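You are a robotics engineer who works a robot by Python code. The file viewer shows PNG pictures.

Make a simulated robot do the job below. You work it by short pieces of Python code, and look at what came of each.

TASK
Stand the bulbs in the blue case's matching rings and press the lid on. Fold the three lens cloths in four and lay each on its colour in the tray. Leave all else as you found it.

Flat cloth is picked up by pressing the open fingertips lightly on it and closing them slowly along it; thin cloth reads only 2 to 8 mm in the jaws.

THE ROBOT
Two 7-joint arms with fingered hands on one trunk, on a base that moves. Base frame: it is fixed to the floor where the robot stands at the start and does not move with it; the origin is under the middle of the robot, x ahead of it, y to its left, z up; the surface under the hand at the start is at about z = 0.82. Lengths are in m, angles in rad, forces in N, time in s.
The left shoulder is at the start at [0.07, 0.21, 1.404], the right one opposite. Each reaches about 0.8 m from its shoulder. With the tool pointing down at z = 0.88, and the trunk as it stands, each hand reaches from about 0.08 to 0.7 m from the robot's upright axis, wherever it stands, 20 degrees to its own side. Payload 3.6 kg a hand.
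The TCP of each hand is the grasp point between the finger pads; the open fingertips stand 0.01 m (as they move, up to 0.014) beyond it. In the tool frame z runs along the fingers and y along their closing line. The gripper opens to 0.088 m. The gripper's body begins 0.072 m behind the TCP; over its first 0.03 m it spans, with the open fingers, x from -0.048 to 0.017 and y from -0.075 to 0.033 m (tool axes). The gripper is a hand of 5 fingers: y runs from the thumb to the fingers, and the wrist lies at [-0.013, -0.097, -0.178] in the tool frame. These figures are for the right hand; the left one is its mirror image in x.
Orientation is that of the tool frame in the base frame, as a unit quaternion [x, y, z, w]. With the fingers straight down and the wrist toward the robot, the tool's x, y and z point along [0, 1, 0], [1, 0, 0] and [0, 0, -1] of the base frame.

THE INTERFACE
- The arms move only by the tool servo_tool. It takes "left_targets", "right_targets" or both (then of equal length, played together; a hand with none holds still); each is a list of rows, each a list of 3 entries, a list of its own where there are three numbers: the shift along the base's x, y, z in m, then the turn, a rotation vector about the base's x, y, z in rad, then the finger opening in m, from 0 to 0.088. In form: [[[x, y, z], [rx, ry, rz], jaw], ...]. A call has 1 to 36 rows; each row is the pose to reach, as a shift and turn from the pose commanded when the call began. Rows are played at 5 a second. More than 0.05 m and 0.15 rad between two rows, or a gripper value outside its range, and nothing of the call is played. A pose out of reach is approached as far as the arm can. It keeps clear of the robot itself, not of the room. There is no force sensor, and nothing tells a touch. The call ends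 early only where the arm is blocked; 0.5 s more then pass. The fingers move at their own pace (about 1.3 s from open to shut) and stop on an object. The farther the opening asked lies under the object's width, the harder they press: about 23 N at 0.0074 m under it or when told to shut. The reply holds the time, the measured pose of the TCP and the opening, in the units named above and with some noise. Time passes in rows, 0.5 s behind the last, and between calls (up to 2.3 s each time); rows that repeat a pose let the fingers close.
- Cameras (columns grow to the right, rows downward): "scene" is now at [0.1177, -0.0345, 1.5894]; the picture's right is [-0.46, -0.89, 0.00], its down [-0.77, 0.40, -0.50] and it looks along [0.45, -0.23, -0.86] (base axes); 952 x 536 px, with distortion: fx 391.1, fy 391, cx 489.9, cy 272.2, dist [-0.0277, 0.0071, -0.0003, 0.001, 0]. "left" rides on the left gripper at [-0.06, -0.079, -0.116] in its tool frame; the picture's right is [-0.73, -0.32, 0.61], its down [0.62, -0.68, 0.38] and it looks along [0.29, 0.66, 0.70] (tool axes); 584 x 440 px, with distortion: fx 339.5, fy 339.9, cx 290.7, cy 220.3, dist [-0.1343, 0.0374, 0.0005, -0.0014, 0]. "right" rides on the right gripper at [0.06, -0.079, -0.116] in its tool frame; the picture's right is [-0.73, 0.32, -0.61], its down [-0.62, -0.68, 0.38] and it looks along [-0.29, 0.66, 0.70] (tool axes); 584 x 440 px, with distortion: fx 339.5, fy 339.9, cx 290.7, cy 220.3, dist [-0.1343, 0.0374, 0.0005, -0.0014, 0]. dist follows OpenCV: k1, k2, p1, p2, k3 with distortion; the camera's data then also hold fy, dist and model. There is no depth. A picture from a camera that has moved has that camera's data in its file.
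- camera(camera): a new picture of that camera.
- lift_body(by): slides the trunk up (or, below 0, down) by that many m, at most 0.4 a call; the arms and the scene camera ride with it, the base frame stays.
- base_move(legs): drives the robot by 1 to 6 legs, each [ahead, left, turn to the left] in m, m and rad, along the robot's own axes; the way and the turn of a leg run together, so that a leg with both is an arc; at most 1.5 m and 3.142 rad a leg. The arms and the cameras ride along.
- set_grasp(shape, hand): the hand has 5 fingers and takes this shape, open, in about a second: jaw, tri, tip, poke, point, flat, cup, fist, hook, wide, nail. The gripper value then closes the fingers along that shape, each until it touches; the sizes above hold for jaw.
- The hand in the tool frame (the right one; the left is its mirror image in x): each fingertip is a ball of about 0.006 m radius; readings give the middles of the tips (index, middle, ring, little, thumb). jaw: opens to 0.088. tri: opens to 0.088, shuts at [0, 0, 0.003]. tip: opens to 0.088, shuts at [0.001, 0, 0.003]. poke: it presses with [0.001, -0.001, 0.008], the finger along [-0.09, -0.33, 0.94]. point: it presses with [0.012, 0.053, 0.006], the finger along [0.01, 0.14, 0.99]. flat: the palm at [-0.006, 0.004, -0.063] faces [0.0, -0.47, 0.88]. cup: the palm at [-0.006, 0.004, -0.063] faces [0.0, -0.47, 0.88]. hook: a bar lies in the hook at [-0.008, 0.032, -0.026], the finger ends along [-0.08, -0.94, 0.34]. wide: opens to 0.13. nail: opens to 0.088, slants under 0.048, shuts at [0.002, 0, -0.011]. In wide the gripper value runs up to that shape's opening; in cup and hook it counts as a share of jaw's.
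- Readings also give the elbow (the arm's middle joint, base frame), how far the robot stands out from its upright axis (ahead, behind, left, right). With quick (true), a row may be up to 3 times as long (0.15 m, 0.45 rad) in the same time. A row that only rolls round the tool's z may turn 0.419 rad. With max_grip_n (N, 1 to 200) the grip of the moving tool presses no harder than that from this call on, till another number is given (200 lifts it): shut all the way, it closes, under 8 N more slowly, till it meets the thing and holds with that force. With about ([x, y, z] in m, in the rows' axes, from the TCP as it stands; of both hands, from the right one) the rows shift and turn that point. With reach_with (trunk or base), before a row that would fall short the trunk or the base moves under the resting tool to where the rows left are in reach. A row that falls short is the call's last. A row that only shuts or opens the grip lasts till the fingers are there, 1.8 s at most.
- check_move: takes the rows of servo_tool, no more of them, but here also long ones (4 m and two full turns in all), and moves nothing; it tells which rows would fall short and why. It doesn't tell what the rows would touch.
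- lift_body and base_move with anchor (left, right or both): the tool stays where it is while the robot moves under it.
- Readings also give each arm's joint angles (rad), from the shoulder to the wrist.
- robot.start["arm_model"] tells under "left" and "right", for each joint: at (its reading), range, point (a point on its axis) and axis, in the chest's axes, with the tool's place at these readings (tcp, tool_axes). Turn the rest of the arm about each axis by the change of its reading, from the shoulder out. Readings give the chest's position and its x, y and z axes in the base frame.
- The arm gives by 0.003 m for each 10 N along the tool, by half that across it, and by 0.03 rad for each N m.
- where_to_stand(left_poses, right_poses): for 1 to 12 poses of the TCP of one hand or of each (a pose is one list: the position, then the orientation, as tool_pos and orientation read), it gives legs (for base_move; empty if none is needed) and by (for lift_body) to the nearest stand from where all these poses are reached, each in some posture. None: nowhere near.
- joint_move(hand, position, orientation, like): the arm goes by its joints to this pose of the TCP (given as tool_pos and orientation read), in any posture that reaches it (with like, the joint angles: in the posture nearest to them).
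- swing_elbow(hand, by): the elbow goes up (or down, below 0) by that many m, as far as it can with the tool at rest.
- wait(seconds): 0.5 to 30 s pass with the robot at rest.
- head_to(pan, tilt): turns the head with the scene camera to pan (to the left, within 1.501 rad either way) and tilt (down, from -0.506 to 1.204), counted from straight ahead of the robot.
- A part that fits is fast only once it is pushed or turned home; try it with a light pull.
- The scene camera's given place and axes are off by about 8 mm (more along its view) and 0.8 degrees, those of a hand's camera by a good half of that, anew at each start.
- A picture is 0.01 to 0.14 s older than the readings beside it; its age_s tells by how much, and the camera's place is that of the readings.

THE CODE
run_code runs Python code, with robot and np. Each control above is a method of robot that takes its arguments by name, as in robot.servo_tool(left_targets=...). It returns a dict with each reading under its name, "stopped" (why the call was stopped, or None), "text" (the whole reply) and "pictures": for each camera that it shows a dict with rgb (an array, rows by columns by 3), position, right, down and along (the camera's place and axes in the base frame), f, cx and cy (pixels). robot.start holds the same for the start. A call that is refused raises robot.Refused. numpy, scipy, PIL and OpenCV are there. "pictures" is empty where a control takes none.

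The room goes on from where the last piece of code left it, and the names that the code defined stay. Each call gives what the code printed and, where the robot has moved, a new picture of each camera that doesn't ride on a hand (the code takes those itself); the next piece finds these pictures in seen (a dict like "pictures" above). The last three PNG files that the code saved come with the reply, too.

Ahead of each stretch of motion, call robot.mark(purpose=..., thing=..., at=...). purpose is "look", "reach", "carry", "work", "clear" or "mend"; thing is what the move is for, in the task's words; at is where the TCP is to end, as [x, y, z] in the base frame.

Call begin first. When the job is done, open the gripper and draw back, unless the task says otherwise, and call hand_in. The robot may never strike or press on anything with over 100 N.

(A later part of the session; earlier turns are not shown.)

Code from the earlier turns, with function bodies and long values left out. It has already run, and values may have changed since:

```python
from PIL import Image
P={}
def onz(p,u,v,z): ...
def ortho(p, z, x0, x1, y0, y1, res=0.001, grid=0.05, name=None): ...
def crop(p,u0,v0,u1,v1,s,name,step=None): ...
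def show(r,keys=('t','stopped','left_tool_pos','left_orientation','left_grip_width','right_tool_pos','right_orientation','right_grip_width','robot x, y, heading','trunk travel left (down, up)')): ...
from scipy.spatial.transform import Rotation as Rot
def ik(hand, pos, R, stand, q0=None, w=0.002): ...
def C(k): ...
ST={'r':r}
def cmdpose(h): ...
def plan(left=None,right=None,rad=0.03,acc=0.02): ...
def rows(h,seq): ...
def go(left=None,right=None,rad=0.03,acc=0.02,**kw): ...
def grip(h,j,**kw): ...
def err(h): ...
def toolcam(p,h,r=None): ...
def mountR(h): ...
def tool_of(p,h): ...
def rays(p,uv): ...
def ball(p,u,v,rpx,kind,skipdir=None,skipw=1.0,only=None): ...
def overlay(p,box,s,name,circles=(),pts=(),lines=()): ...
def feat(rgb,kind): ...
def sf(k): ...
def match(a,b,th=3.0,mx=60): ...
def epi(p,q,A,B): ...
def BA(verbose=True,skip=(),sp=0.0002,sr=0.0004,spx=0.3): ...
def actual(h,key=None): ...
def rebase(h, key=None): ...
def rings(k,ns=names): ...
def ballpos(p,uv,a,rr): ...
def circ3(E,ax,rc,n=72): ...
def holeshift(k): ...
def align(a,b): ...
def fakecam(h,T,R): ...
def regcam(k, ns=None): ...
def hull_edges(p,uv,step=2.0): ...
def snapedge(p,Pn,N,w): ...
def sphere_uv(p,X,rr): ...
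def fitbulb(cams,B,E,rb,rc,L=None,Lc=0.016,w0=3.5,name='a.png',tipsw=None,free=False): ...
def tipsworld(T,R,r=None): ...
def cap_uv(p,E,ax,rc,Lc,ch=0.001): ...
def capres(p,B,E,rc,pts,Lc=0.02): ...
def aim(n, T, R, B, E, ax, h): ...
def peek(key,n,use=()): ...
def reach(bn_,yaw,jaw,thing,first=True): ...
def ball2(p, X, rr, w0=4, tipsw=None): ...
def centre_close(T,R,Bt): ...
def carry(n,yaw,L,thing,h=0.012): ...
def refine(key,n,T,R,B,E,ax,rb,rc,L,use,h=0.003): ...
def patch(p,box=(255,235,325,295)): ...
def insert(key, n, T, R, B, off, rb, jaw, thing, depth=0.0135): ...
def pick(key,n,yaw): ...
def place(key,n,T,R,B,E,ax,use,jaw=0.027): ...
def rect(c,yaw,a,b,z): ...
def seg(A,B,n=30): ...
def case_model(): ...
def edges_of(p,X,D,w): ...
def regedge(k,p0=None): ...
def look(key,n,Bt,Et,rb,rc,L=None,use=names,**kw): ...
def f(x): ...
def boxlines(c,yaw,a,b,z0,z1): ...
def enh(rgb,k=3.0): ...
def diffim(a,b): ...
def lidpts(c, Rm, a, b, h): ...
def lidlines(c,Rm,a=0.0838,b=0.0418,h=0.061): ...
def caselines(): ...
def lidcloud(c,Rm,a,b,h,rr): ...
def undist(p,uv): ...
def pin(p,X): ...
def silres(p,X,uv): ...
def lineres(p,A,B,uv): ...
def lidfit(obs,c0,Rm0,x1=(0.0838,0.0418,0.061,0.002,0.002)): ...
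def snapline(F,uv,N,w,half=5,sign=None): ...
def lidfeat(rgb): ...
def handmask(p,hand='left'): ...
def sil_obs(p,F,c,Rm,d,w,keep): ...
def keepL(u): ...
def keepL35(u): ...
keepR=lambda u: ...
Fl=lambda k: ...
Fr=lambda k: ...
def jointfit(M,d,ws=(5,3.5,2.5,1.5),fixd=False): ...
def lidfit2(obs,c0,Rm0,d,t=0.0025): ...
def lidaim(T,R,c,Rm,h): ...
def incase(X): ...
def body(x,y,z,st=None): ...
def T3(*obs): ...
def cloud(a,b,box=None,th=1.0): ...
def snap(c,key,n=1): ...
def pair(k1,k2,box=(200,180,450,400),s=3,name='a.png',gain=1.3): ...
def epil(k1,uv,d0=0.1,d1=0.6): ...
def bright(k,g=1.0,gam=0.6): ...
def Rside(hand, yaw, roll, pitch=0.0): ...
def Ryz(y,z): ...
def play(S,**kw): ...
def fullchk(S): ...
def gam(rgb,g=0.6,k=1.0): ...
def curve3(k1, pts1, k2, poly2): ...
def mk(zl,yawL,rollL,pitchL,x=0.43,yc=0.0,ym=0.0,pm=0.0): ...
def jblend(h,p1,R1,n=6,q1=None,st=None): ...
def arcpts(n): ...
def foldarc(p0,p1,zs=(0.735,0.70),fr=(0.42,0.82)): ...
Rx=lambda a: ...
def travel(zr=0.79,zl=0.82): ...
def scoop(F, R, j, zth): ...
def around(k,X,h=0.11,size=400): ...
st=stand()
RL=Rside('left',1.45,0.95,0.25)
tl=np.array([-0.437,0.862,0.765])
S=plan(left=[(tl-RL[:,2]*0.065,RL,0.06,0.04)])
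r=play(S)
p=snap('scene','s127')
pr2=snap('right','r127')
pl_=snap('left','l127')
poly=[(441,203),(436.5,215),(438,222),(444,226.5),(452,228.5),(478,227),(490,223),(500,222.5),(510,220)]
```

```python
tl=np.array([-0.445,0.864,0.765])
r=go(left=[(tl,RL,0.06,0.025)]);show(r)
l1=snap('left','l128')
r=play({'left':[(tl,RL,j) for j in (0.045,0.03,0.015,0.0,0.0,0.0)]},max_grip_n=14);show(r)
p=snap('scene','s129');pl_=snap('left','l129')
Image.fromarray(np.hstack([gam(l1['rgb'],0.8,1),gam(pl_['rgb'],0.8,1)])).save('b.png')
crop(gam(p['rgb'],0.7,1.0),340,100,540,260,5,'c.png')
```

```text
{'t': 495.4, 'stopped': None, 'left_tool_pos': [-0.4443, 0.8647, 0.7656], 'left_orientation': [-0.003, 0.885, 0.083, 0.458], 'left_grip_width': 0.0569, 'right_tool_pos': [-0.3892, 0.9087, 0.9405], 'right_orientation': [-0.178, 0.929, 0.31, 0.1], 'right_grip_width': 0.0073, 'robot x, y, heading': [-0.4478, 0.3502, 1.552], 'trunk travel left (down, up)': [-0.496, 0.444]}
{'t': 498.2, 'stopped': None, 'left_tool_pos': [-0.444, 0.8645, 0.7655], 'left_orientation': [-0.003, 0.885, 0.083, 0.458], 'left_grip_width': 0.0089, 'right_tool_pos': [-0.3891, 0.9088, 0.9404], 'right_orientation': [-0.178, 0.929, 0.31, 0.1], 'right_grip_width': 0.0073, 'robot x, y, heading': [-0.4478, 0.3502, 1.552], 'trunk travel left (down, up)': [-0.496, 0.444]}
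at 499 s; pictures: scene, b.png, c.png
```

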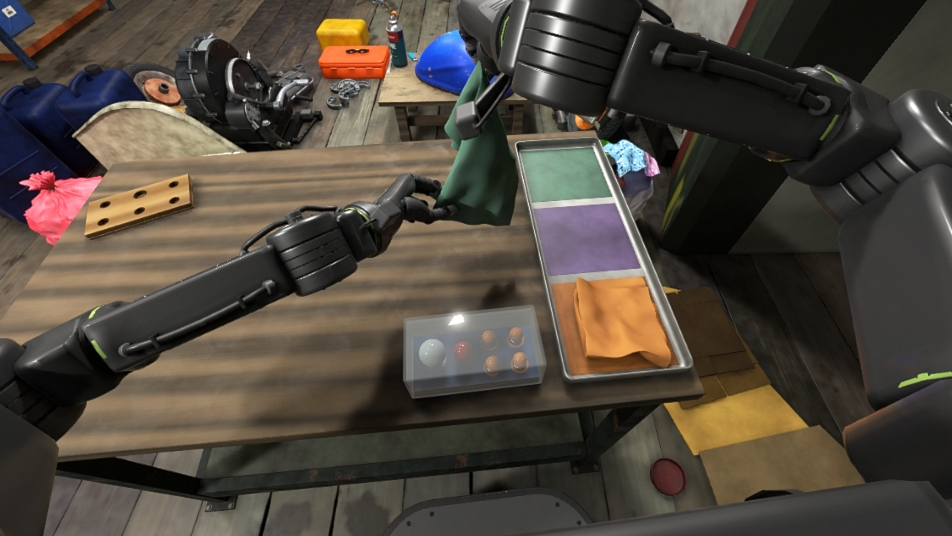

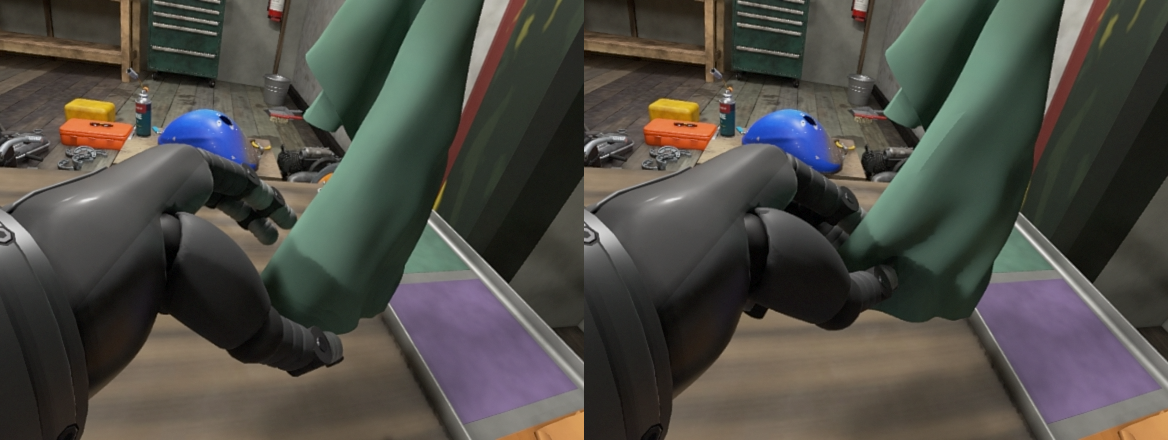

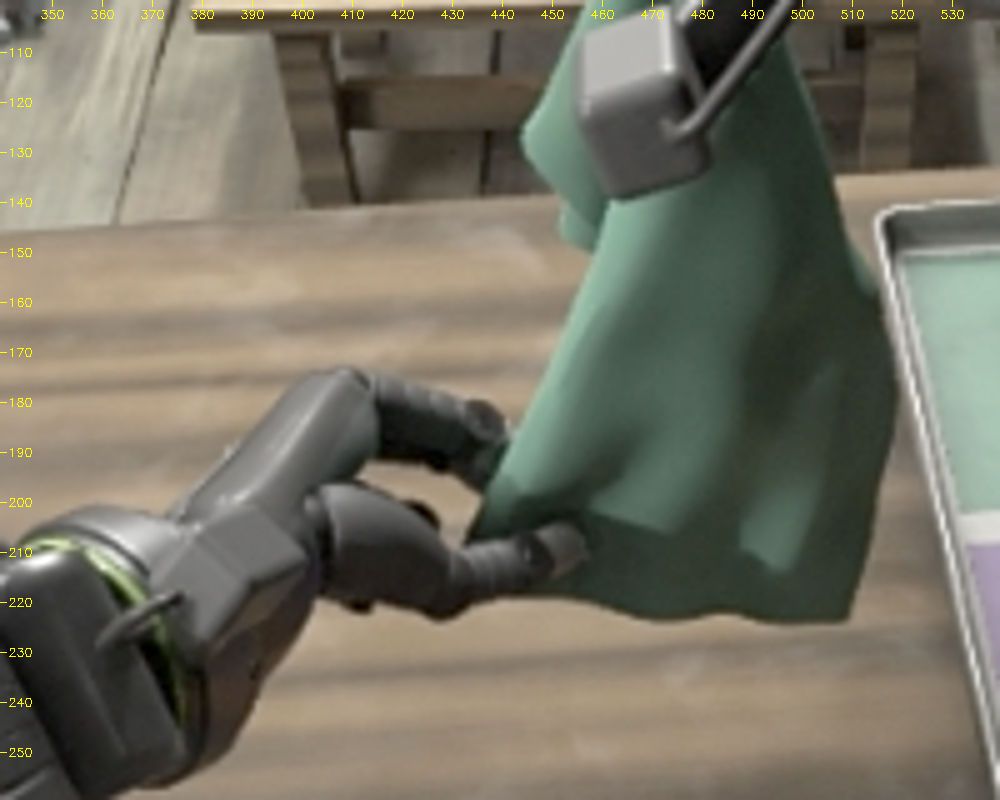

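```python
pl0=cmdpose('left')[0];pr0=cmdpose('right')[0]
pl=np.array([-0.497,0.815,0.845]);pr=np.array([-0.307,0.815,0.845])
def arc2(n,d0len,d1len):
    c0=(pl0+pr0)/2;c1=(pl+pr)/2;d0=pl0-pr0;d1=pl-pr;L=[];Rr=[]
    for t in np.linspace(0,1,n+1)[1:]:
        d=d0*(1-t)+d1*t;d*=(d0len+(d1len-d0len)*t-0.004*np.sin(np.pi*t))/np.linalg.norm(d);c=c0*(1-t)+c1*t
        L.append(c+d/2);Rr.append(c-d/2)
    return L,Rr
L,Rr=arc2(4,np.linalg.norm(pl0-pr0),0.19)
RL1=Rside('left',1.45,0.25,0.2);RR1=Rside('right',1.7,0.1,0.2)
from scipy.spatial.transform import Slerp
def sl(Ra,Rb,t): return Slerp([0,1],Rot.from_matrix([Ra,Rb]))(t).as_matrix()
RL0=cmdpose('left')[1];RR0=cmdpose('right')[1]
S=plan(left=[(L[i],sl(RL0,RL1,(i+1)/4),0.0,0.025) for i in range(4)],right=[(Rr[i],sl(RR0,RR1,(i+1)/4),0.0,0.025) for i in range(4)])
qs={h:np.array(ST['r'][h+'_joint angles']) for h in S}
for i in range(len(S['left'])):
    out=[]
    for h in S:
        qs[h],e,el=ik(h,S[h][i][0],S[h][i][1],st,qs[h]);out+=[np.round(S[h][i][0],3),round(e,4),np.round(qs[h],1),np.round(el,2)]
    cl=S['left'][i][0]+S['left'][i][1]@[-0.06,-0.079,-0.116];cr=S['right'][i][0]+S['right'][i][1]@[0.06,-0.079,-0.116]
    print(*out,round(np.linalg.norm(S['left'][i][0]-S['right'][i][0]),3),round(np.linalg.norm(cl-cr),3))
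```

```text
[-0.449  0.861  0.767] 0.0 [ 0.7  0.7 -0.9  2.1  0.4 -0.8  1.6] [-0.83  0.6   0.77] [-0.384  0.905  0.937] 0.0 [ 2.1  0.6 -1.9  2.1  0.6 -1.1  1.4] [-0.07  0.65  1.08] 0.187 0.129
[-0.457  0.855  0.771] 0.0 [ 0.8  0.8 -1.   2.2  0.4 -0.9  1.7] [-0.85  0.61  0.8 ] [-0.373  0.897  0.931] 0.0 [ 2.1  0.7 -1.9  2.2  0.7 -1.1  1.4] [-0.06  0.64  1.08] 0.186 0.132
[-0.465  0.849  0.776] 0.0 [ 0.9  0.8 -1.1  2.2  0.4 -0.9  1.7] [-0.86  0.62  0.83] [-0.363  0.889  0.925] 0.0 [ 2.1  0.7 -1.9  2.2  0.7 -1.1  1.4] [-0.05  0.63  1.08] 0.185 0.135
[-0.473  0.844  0.784] 0.0 [ 1.1  0.9 -1.3  2.2  0.5 -0.9  1.8] [-0.87  0.63  0.86] [-0.351  0.879  0.916] 0.0 [ 2.1  0.8 -1.9  2.2  0.8 -1.1  1.4] [-0.04  0.63  1.07] 0.183 0.137
[-0.48   0.839  0.792] 0.0 [ 1.2  0.9 -1.4  2.3  0.5 -1.   1.8] [-0.87  0.63  0.89] [-0.341  0.869  0.906] 0.0 [ 2.1  0.8 -1.9  2.3  0.8 -1.1  1.4] [-0.03  0.62  1.07] 0.183 0.139
[-0.486  0.835  0.801] 0.0 [ 1.4  0.9 -1.5  2.3  0.6 -1.   1.8] [-0.88  0.64  0.92] [-0.331  0.86   0.896] 0.0 [ 2.1  0.9 -1.9  2.3  0.8 -1.1  1.4] [-0.02  0.61  1.06] 0.183 0.14
[-0.491  0.831  0.811] 0.0 [ 1.5  0.9 -1.6  2.3  0.6 -1.   1.8] [-0.87  0.64  0.95] [-0.324  0.85   0.884] 0.0 [ 2.1  0.9 -1.9  2.3  0.9 -1.1  1.4] [-0.01  0.61  1.05] 0.184 0.139
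[-0.495  0.826  0.822] 0.0 [ 1.7  0.9 -1.7  2.3  0.7 -1.1  1.8] [-0.87  0.65  0.98] [-0.317  0.839  0.872] 0.0 [ 2.   0.9 -1.9  2.3  0.9 -1.1  1.4] [-0.    0.6   1.04] 0.185 0.139
[-0.496  0.822  0.831] 0.0 [ 1.8  0.8 -1.8  2.3  0.8 -1.1  1.8] [-0.86  0.65  1.01] [-0.312  0.83   0.861] 0.0 [ 2.   1.  -1.9  2.4  0.9 -1.1  1.4] [0.   0.59 1.04] 0.186 0.136
[-0.497  0.817  0.84 ] 0.0 [ 2.   0.8 -1.9  2.3  0.8 -1.1  1.8] [-0.85  0.65  1.04] [-0.309  0.82   0.85 ] 0.0 [ 2.   1.  -1.9  2.4  0.9 -1.1  1.5] [0.01 0.59 1.03] 0.188 0.133
[-0.497  0.815  0.845] 0.0 [ 2.   0.8 -1.9  2.3  0.9 -1.1  1.8] [-0.85  0.65  1.06] [-0.307  0.815  0.845] 0.0 [ 2.   1.  -1.9  2.4  0.9 -1.1  1.5] [0.01 0.59 1.03] 0.19 0.132
at 499 s; pictures: none, as the robot has not moved
```

```python
pl=np.array([-0.497,0.825,0.83]);pr=np.array([-0.307,0.825,0.83])
L,Rr=arc2(4,np.linalg.norm(pl0-pr0),0.19)
RL1=Rside('left',1.45,0.25,0.35);RR1=Rside('right',1.7,0.1,0.35)
S=plan(left=[(L[i],sl(RL0,RL1,(i+1)/4),0.0,0.025) for i in range(4)],right=[(Rr[i],sl(RR0,RR1,(i+1)/4),0.0,0.025) for i in range(4)])
robot.mark(purpose='mend',thing='green lens cloth',at=pr.tolist())
r=play(S);show(r);print(r['left_elbow'],r['right_elbow'])
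p=snap('scene','s130');pr2=snap('right','r130');pl_=snap('left','l130')
Image.fromarray(np.hstack([gam(pl_['rgb'],0.8,1),gam(pr2['rgb'],0.8,1)])).save('b.png')
Image.fromarray(gam(around('s130',[-0.4,0.83,0.77],0.15,900),0.75,1)).save('a.png')
```

```text
{'t': 501.6, 'stopped': None, 'left_tool_pos': [-0.4945, 0.826, 0.8292], 'left_orientation': [0.036, 0.977, 0.165, 0.133], 'left_grip_width': 0.0044, 'right_tool_pos': [-0.3053, 0.8223, 0.8312], 'right_orientation': [-0.055, 0.982, 0.169, -0.062], 'right_grip_width': 0.0073, 'robot x, y, heading': [-0.4478, 0.3502, 1.552], 'trunk travel left (down, up)': [-0.496, 0.444]}
[-0.8493, 0.6585, 0.9374] [0.019, 0.5881, 0.9513]
at 502 s; pictures: scene, b.png, a.png
```

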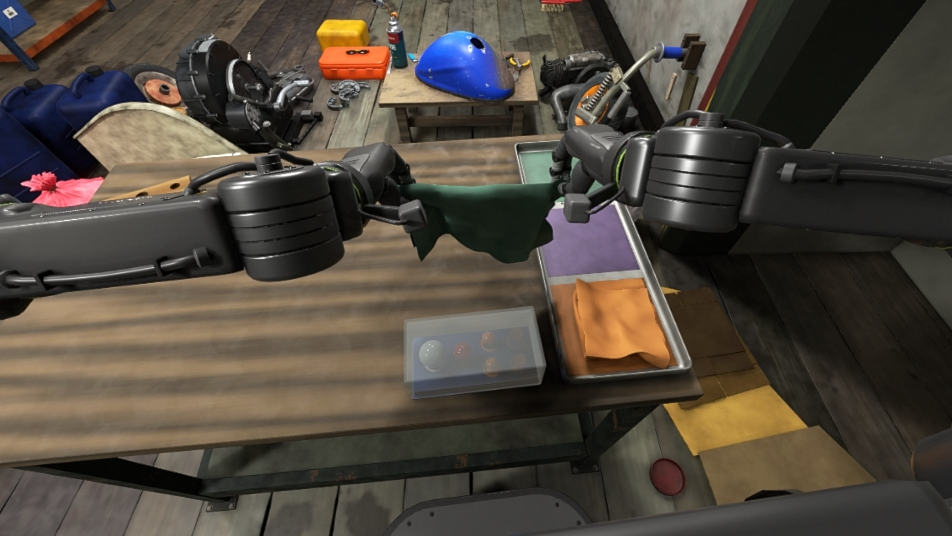

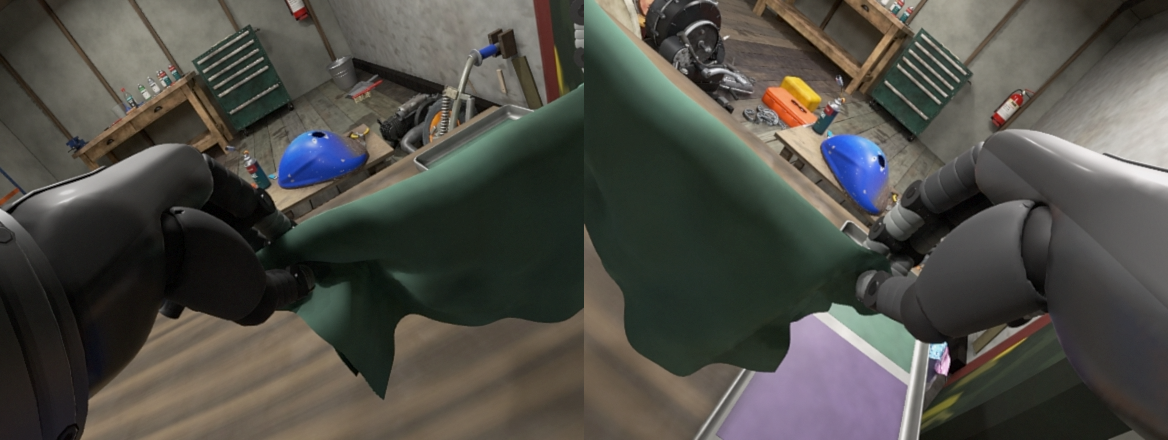

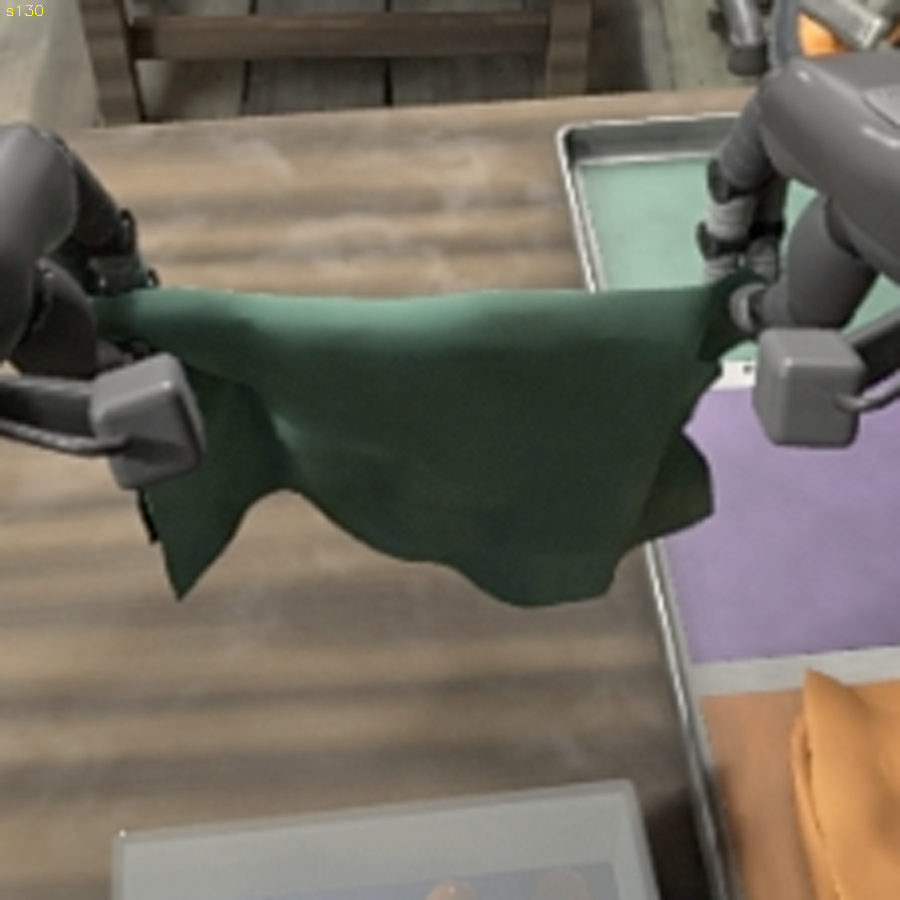

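```python
qs={h:np.array(ST['r'][h+'_joint angles']) for h in('left','right')};print(qs)
for (yl,rl,yr,rr,pt) in ((1.35,-0.1,1.9,-0.4,0.35),(1.35,-0.1,1.9,-0.4,0.15),(1.3,0.0,1.95,-0.3,0.25)):
  for y,z in ((0.82,0.81),(0.95,0.68)):
    a=ik('left',[-0.497,y,z],Rside('left',yl,rl,pt),st,qs['left']);b=ik('right',[-0.302,y,z],Rside('right',yr,rr,pt),st,qs['right'])
    print(y,z,pt,round(a[1],4),np.round(a[0],2),np.round(a[2],2),'|',round(b[1],4),np.round(b[0],2),np.round(b[2],2))
```

```text
{'left': array([ 1.454,  0.78 , -1.473,  2.388,  0.529, -1.415,  1.684]), 'right': array([ 1.487,  1.059, -1.473,  2.44 ,  0.616, -1.26 ,  1.426])}
0.82 0.81 0.35 0.0001 [ 2.15  0.5  -2.2   2.37  0.64 -1.25  1.93] [-0.78  0.67  1.1 ] | 0.0001 [ 1.96  0.87 -2.08  2.47  0.48 -1.3   1.32] [-0.02  0.62  1.03]
0.95 0.68 0.35 0.0 [ 1.17  0.57 -1.53  1.77  0.23 -1.11  1.26] [-0.79  0.68  0.85] | 0.0 [ 0.99  0.72 -1.32  1.84  0.15 -1.04  0.8 ] [-0.05  0.63  0.83]
0.82 0.81 0.15 0.0 [ 2.16  0.51 -2.13  2.26  0.95 -1.14  1.72] [-0.78  0.67  1.1 ] | 0.0 [ 2.17  0.71 -2.2   2.37  0.82 -1.22  1.35] [-0.05  0.63  1.09]
0.95 0.68 0.15 0.0 [ 1.45  0.5  -1.78  1.68  0.61 -1.06  1.29] [-0.77  0.71  0.92] | 0.0 [ 1.4   0.65 -1.75  1.76  0.48 -1.1   0.97] [-0.07  0.67  0.91]
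0.82 0.81 0.25 0.0 [ 2.01  0.66 -2.03  2.34  0.74 -1.16  1.71] [-0.82  0.67  1.06] | 0.0 [ 1.92  0.93 -1.97  2.42  0.66 -1.2   1.21] [-0.    0.61  1.02]
0.95 0.68 0.25 0.0 [ 1.23  0.6  -1.54  1.73  0.44 -0.99  1.21] [-0.8   0.68  0.87] | 0.0 [ 1.16  0.75 -1.47  1.8   0.38 -0.97  0.83] [-0.05  0.64  0.86]
at 502 s; pictures: none, as the robot has not moved
```

```python
xl,xr=-0.495,-0.301
Wl=[(np.array([xl,0.838,0.775]),Rside('left',1.38,0.05,0.25),0.0,0.022),(np.array([xl,0.91,0.74]),Rside('left',1.35,-0.05,0.15),0.0,0.022)]
Wr=[(np.array([xr-0.003,0.838,0.778]),Rside('right',1.82,-0.2,0.25),0.0,0.022),(np.array([xr,0.91,0.745]),Rside('right',1.85,-0.35,0.15),0.0,0.022)]
robot.mark(purpose='mend',thing='green lens cloth',at=[xr,0.98,0.685])
r=go(left=Wl,right=Wr);show(r);print(r['left_joint angles'],r['right_joint angles'])
p=snap('scene','s131');pr2=snap('right','r131');pl_=snap('left','l131')
Image.fromarray(np.hstack([gam(pl_['rgb'],0.8,1),gam(pr2['rgb'],0.8,1)])).save('b.png')
Image.fromarray(gam(around('s131',[-0.4,0.88,0.70],0.15,900),0.75,1)).save('a.png')
```

```text
{'t': 504.8, 'stopped': None, 'left_tool_pos': [-0.4944, 0.9098, 0.7395], 'left_orientation': [0.111, 0.991, 0.077, -0.017], 'left_grip_width': 0.0043, 'right_tool_pos': [-0.2993, 0.9083, 0.7445], 'right_orientation': [-0.148, 0.971, 0.096, 0.159], 'right_grip_width': 0.0071, 'robot x, y, heading': [-0.4478, 0.3502, 1.552], 'trunk travel left (down, up)': [-0.496, 0.444]}
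[1.618, 0.571, -1.808, 1.902, 0.724, -1.14, 1.377] [1.497, 0.757, -1.674, 1.998, 0.604, -1.272, 0.997]
at 505 s; pictures: scene, b.png, a.png
```

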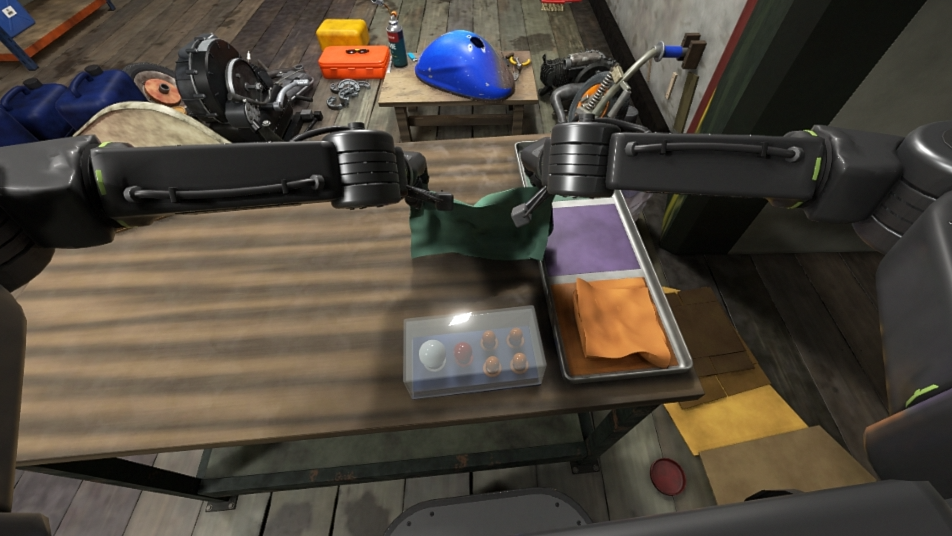

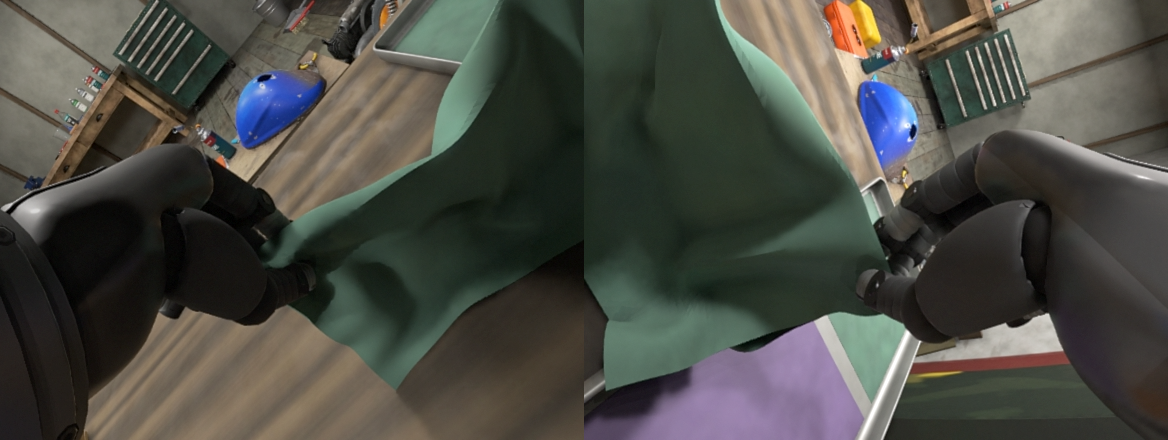

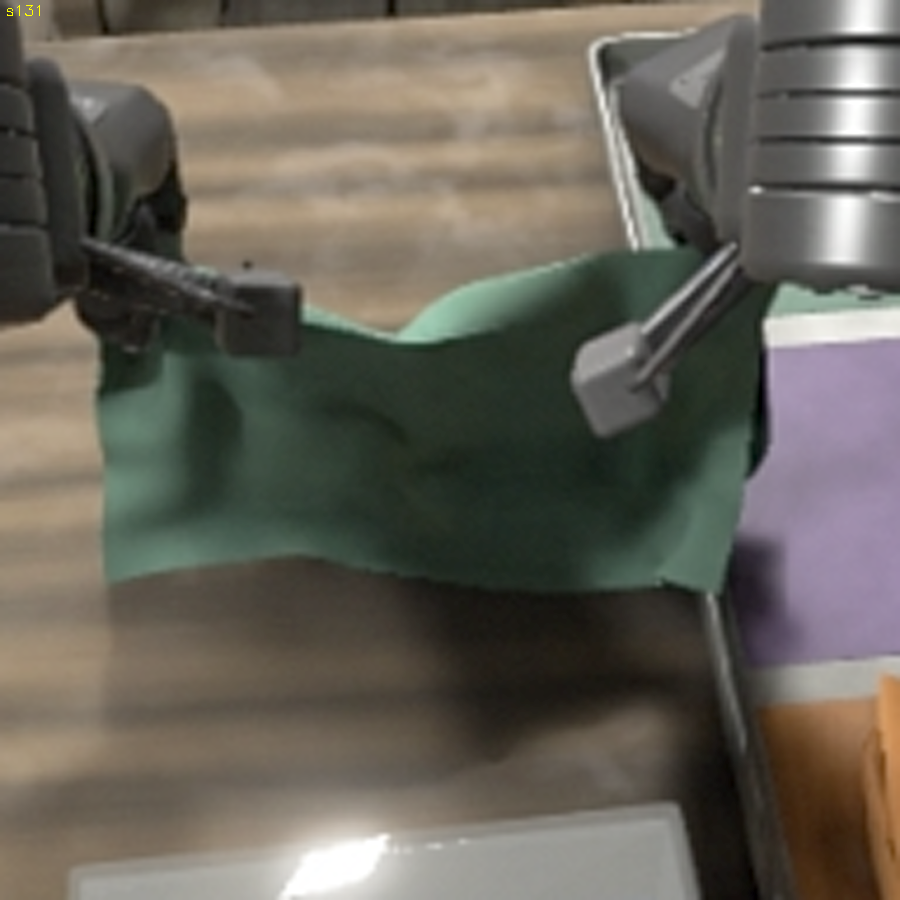

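```python
xl,xr=-0.495,-0.291
Wl=[(np.array([xl,0.985,0.705]),Rside('left',1.35,-0.05,0.1),0.0,0.02)]
Wr=[(np.array([xr,0.985,0.715]),Rside('right',1.8,-0.25,0.1),0.0,0.02)]
r=go(left=Wl,right=Wr);show(r);print(r['left_joint angles'],r['right_joint angles'])
p=snap('scene','s132');pr2=snap('right','r132');pl_=snap('left','l132')
Image.fromarray(np.hstack([gam(pl_['rgb'],0.8,1),gam(pr2['rgb'],0.7,1)])).save('b.png')
Image.fromarray(gam(around('s132',[-0.39,0.93,0.68],0.15,900),0.7,1)).save('a.png')
```

```text
{'t': 506.9, 'stopped': None, 'left_tool_pos': [-0.4949, 0.9846, 0.7042], 'left_orientation': [0.112, 0.992, 0.054, -0.021], 'left_grip_width': 0.0043, 'right_tool_pos': [-0.2907, 0.9835, 0.716], 'right_orientation': [-0.12, 0.984, 0.064, 0.116], 'right_grip_width': 0.0071, 'robot x, y, heading': [-0.4478, 0.3502, 1.552], 'trunk travel left (down, up)': [-0.496, 0.444]}
[1.55, 0.435, -1.824, 1.494, 0.836, -0.935, 1.171] [1.45, 0.641, -1.653, 1.6, 0.728, -1.054, 0.883]
at 508 s; pictures: scene, b.png, a.png
```

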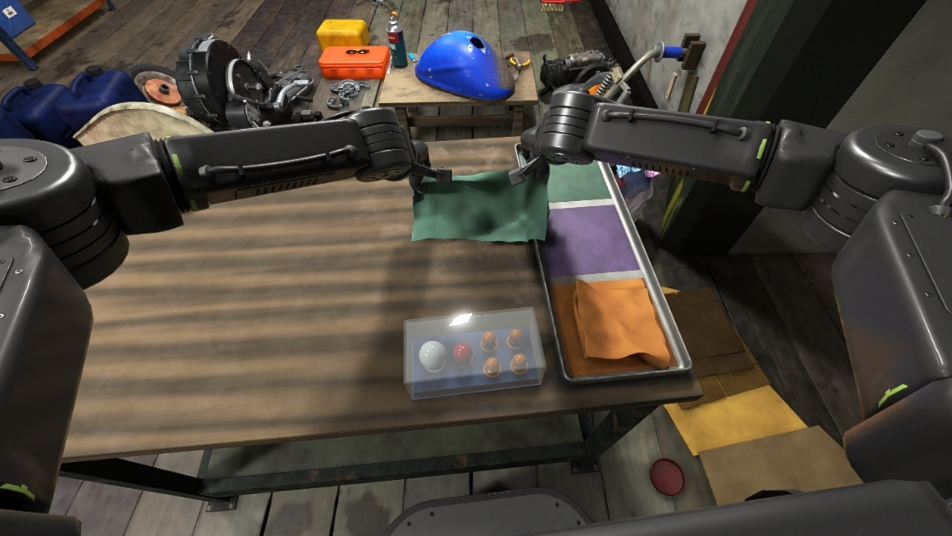

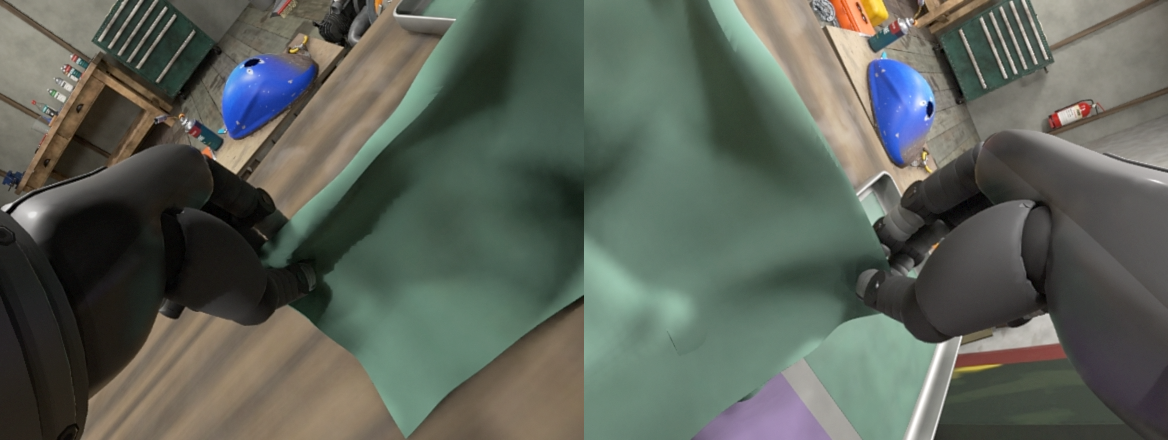

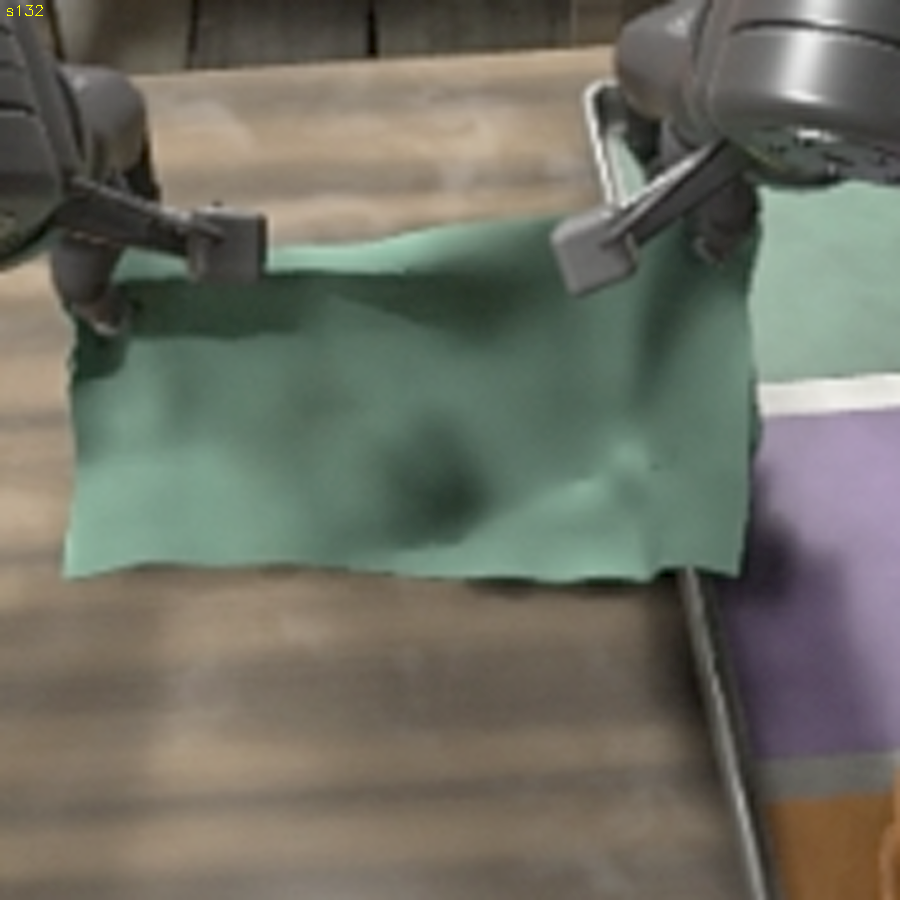

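```python
Wl=[(np.array([-0.481,1.003,0.668]),Rside('left',1.35,-0.05,0.05),0.0,0.018)]
Wr=[(np.array([-0.278,1.003,0.683]),Rside('right',1.8,-0.2,0.05),0.0,0.018)]
r=go(left=Wl,right=Wr);show(r)
pL,RLc=cmdpose('left');pR,RRc=cmdpose('right')
robot.mark(purpose='clear',thing='green lens cloth',at=[-0.215,0.95,0.76])
r=play({'left':[(pL,RLc,0.014),(pL+[0,0,0.002],RLc,0.03)],'right':[(pR,RRc,0.016),(pR+[0,0,0.002],RRc,0.03)]})
RP=Rside('right',2.9,-0.25,0.35)
q=np.array(r['right_joint angles']);print(ik('right',[-0.215,0.95,0.755],RP,st,q))
r=go(left=[(pL+[-0.015,0,0.035],RLc,0.04,0.02),(np.array([-0.60,0.93,0.77]),Rside('left',0.9,0.2,0.2),0.04,0.04)],right=[(pR+[0.012,0,0.035],RRc,0.04,0.02),(np.array([-0.215,0.955,0.755]),RP,0.04,0.04)]);show(r)
p=snap('scene','s133');pr2=snap('right','r133');pl_=snap('left','l133')
Image.fromarray(np.hstack([gam(pl_['rgb'],0.8,1),gam(pr2['rgb'],0.8,1)])).save('b.png')
ortho(p,0.66,-0.55,-0.15,0.8,1.1,0.0004,0.05,'a.png')
```

```text
{'t': 509.7, 'stopped': None, 'left_tool_pos': [-0.4798, 1.003, 0.6695], 'left_orientation': [0.111, 0.993, 0.029, -0.022], 'left_grip_width': 0.0043, 'right_tool_pos': [-0.2782, 1.0016, 0.6836], 'right_orientation': [-0.115, 0.988, 0.038, 0.095], 'right_grip_width': 0.0071, 'robot x, y, heading': [-0.4478, 0.3502, 1.552], 'trunk travel left (down, up)': [-0.496, 0.444]}
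(array([ 1.0893,  0.8936, -1.0255,  1.3147,  2.0966, -1.0322, -1.374 ]), np.float64(1.67138688786664e-05), array([-0.0102,  0.6076,  0.8753]))
{'t': 514.9, 'stopped': None, 'left_tool_pos': [-0.5991, 0.9292, 0.7703], 'left_orientation': [0.315, 0.939, 0.062, 0.125], 'left_grip_width': 0.0394, 'right_tool_pos': [-0.215, 0.9538, 0.7552], 'right_orientation': [-0.619, 0.757, 0.211, -0.011], 'right_grip_width': 0.0383, 'robot x, y, heading': [-0.4478, 0.3502, 1.552], 'trunk travel left (down, up)': [-0.496, 0.444]}
at 515 s; pictures: scene, b.png, a.png
```

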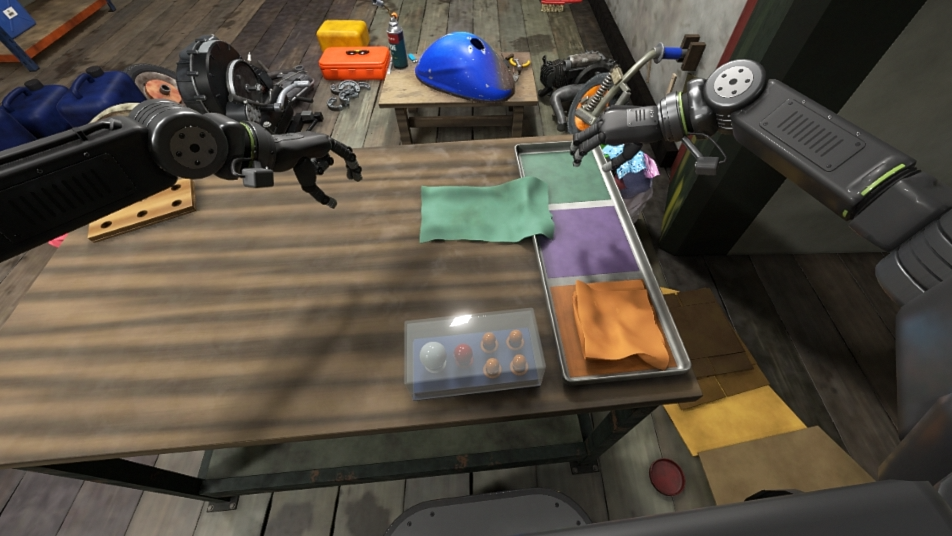

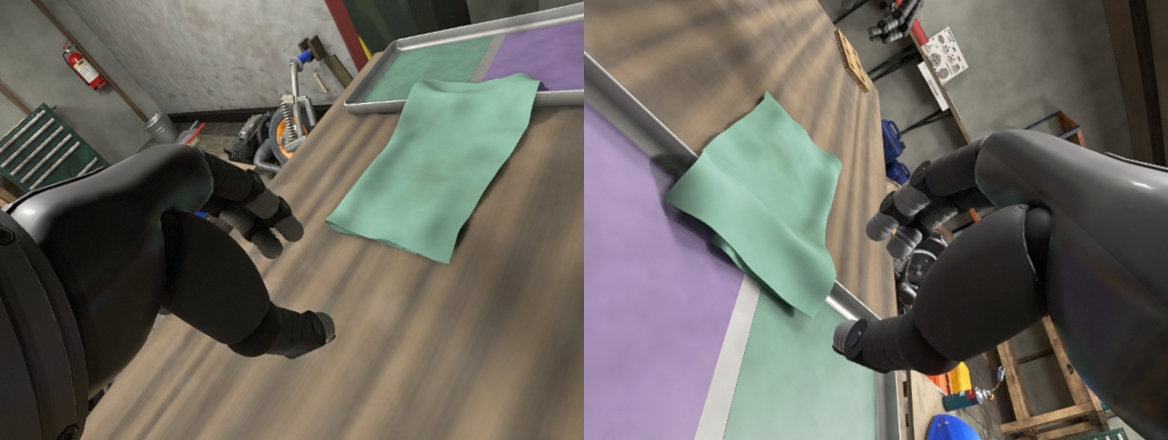

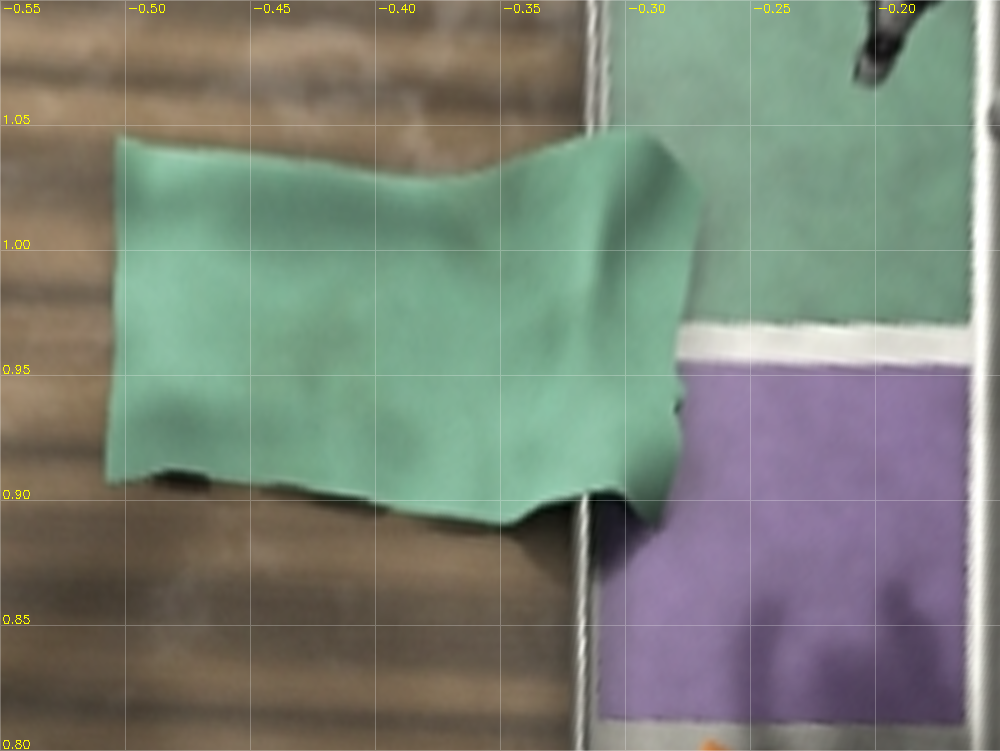

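```python
crop(gam(P['r133']['rgb'],0.7,1),60,130,280,340,5,'a.png')
crop(gam(P['l133']['rgb'],0.8,1),315,60,560,280,4,'b.png')
crop(gam(P['s133']['rgb'],0.7,1),490,165,580,255,10,'c.png')
```

```text
at 515 s; pictures: a.png, b.png, c.png
```

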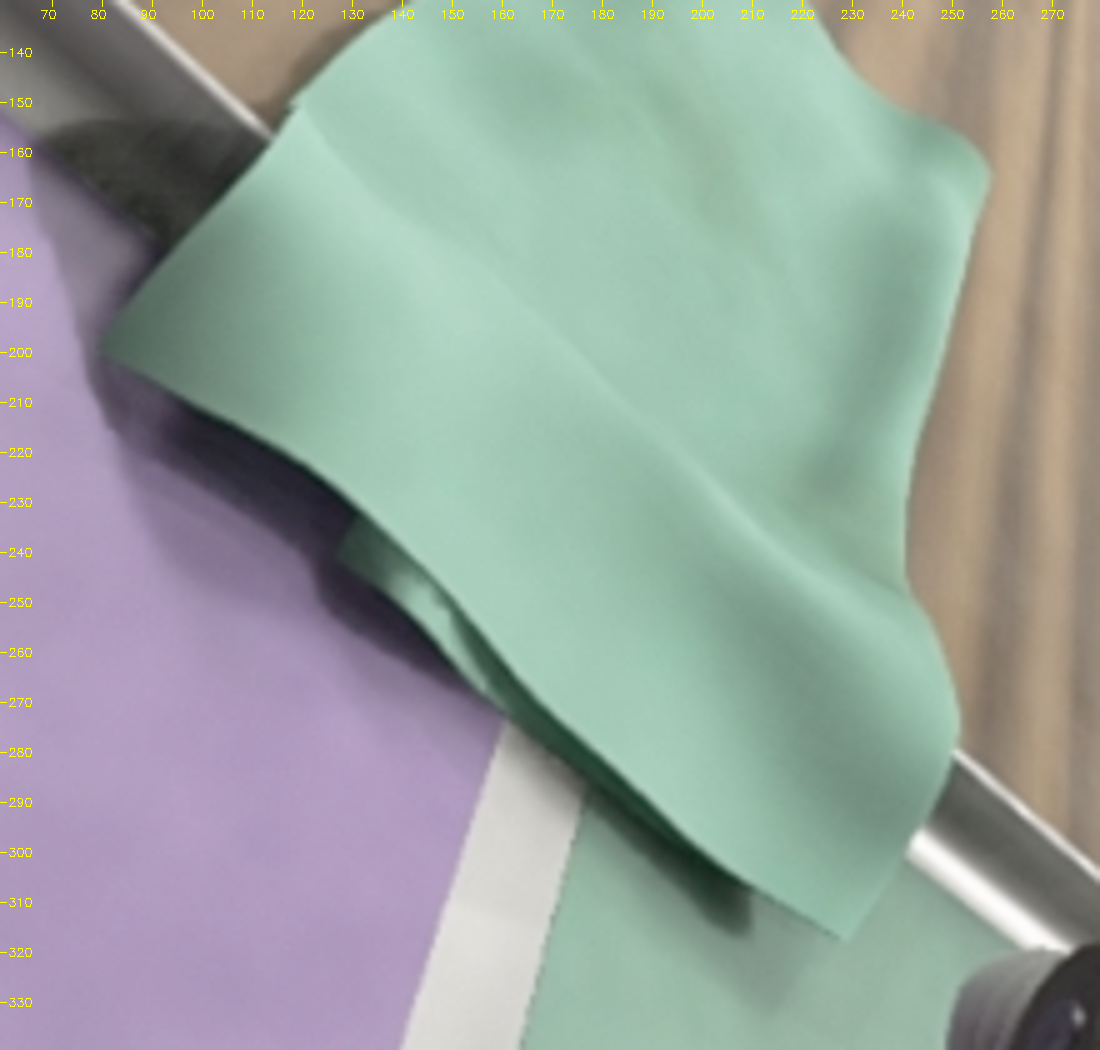

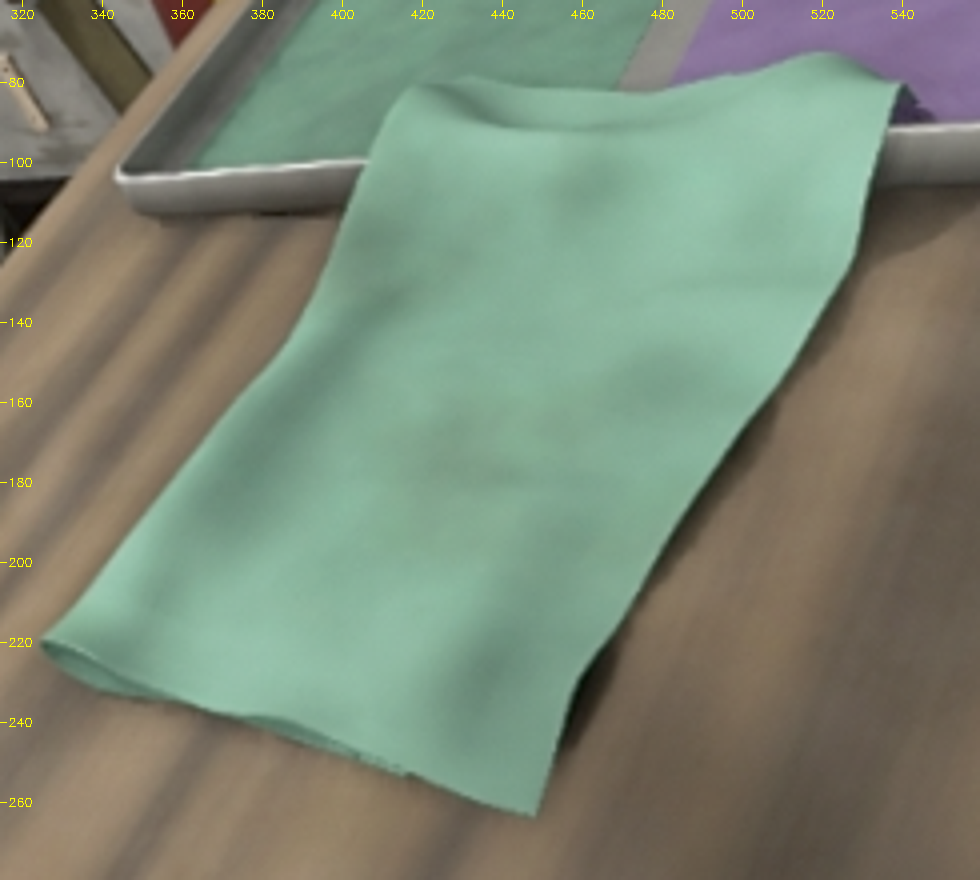

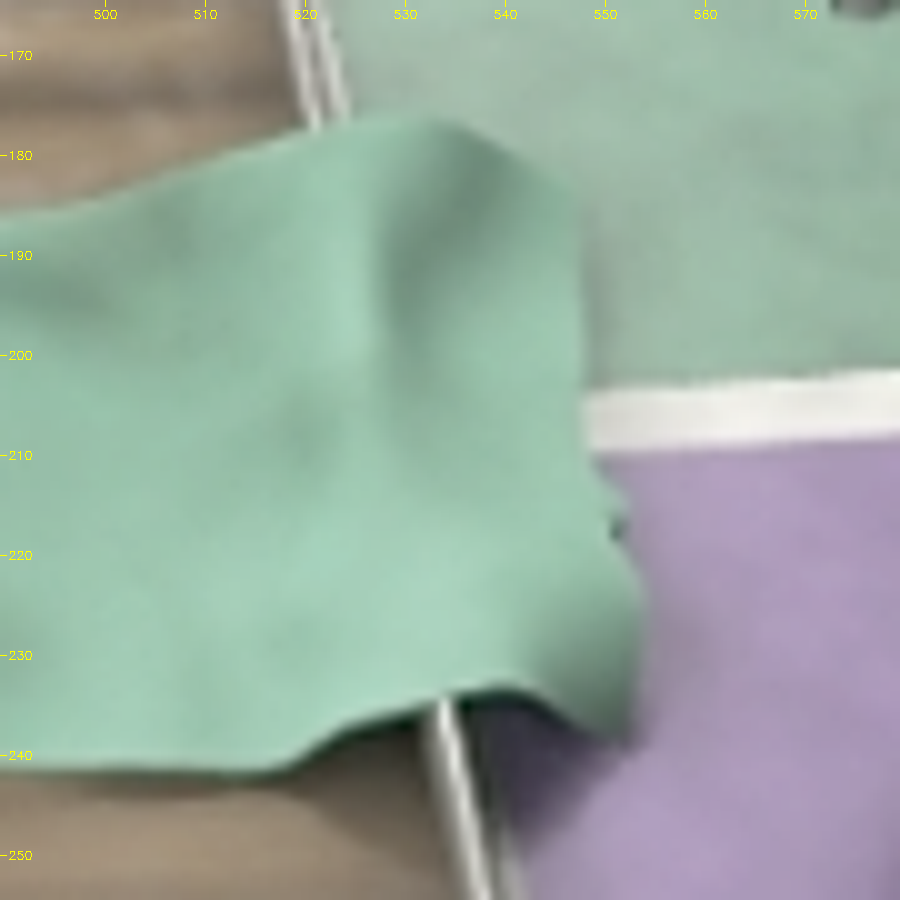

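```python
print('top R',T3(('r133',80,199),('s133',552.5,239)))
print('low R',T3(('r133',127,241),('s133',551,218)))
print('tube R',T3(('r133',229,317),('s133',546.5,184)))
crop(gam(P['s133']['rgb'],0.7,1),405,170,495,255,10,'c.png')
crop(gam(P['l133']['rgb'],0.6,1),380,200,490,280,9,'b.png')
for uv in [(448,263),(415,253),(325,220)]: print(uv,onz(C('l133'),*uv,0.650))
curve3('r133',[(100,210),(120,222),(140,240),(160,263),(180,283),(200,302)],'s133',[(552.5,239),(554,228),(552,220),(548,208),(547.5,195),(546.5,184)])
```

```text
top R (array([-0.2788,  0.892 ,  0.6505]), np.float64(0.3))
low R (array([-0.2723,  0.9306,  0.656 ]), np.float64(6.2))
tube R (array([-0.2628,  1.0201,  0.6592]), np.float64(1.3))
(448, 263) [-0.5061  0.9184  0.65  ]
(415, 253) [-0.5041  0.9475  0.65  ]
(325, 220) [-0.4899  1.0571  0.65  ]
(100, 210) [-0.2753  0.9032  0.6569] [554. 231.] 0.1
(120, 222) [-0.2739  0.9159  0.6607] [553. 224.] 0.0
(140, 240) [-0.2731  0.9328  0.6595] [551. 218.] 0.1
(160, 263) [-0.272   0.9546  0.6545] [549. 211.] 0.0
(180, 283) [-0.2692  0.9753  0.653 ] [548. 203.] 0.0
(200, 302) [-0.2652  0.9963  0.653 ] [547. 195.] 0.0
at 515 s; pictures: c.png, b.png
```

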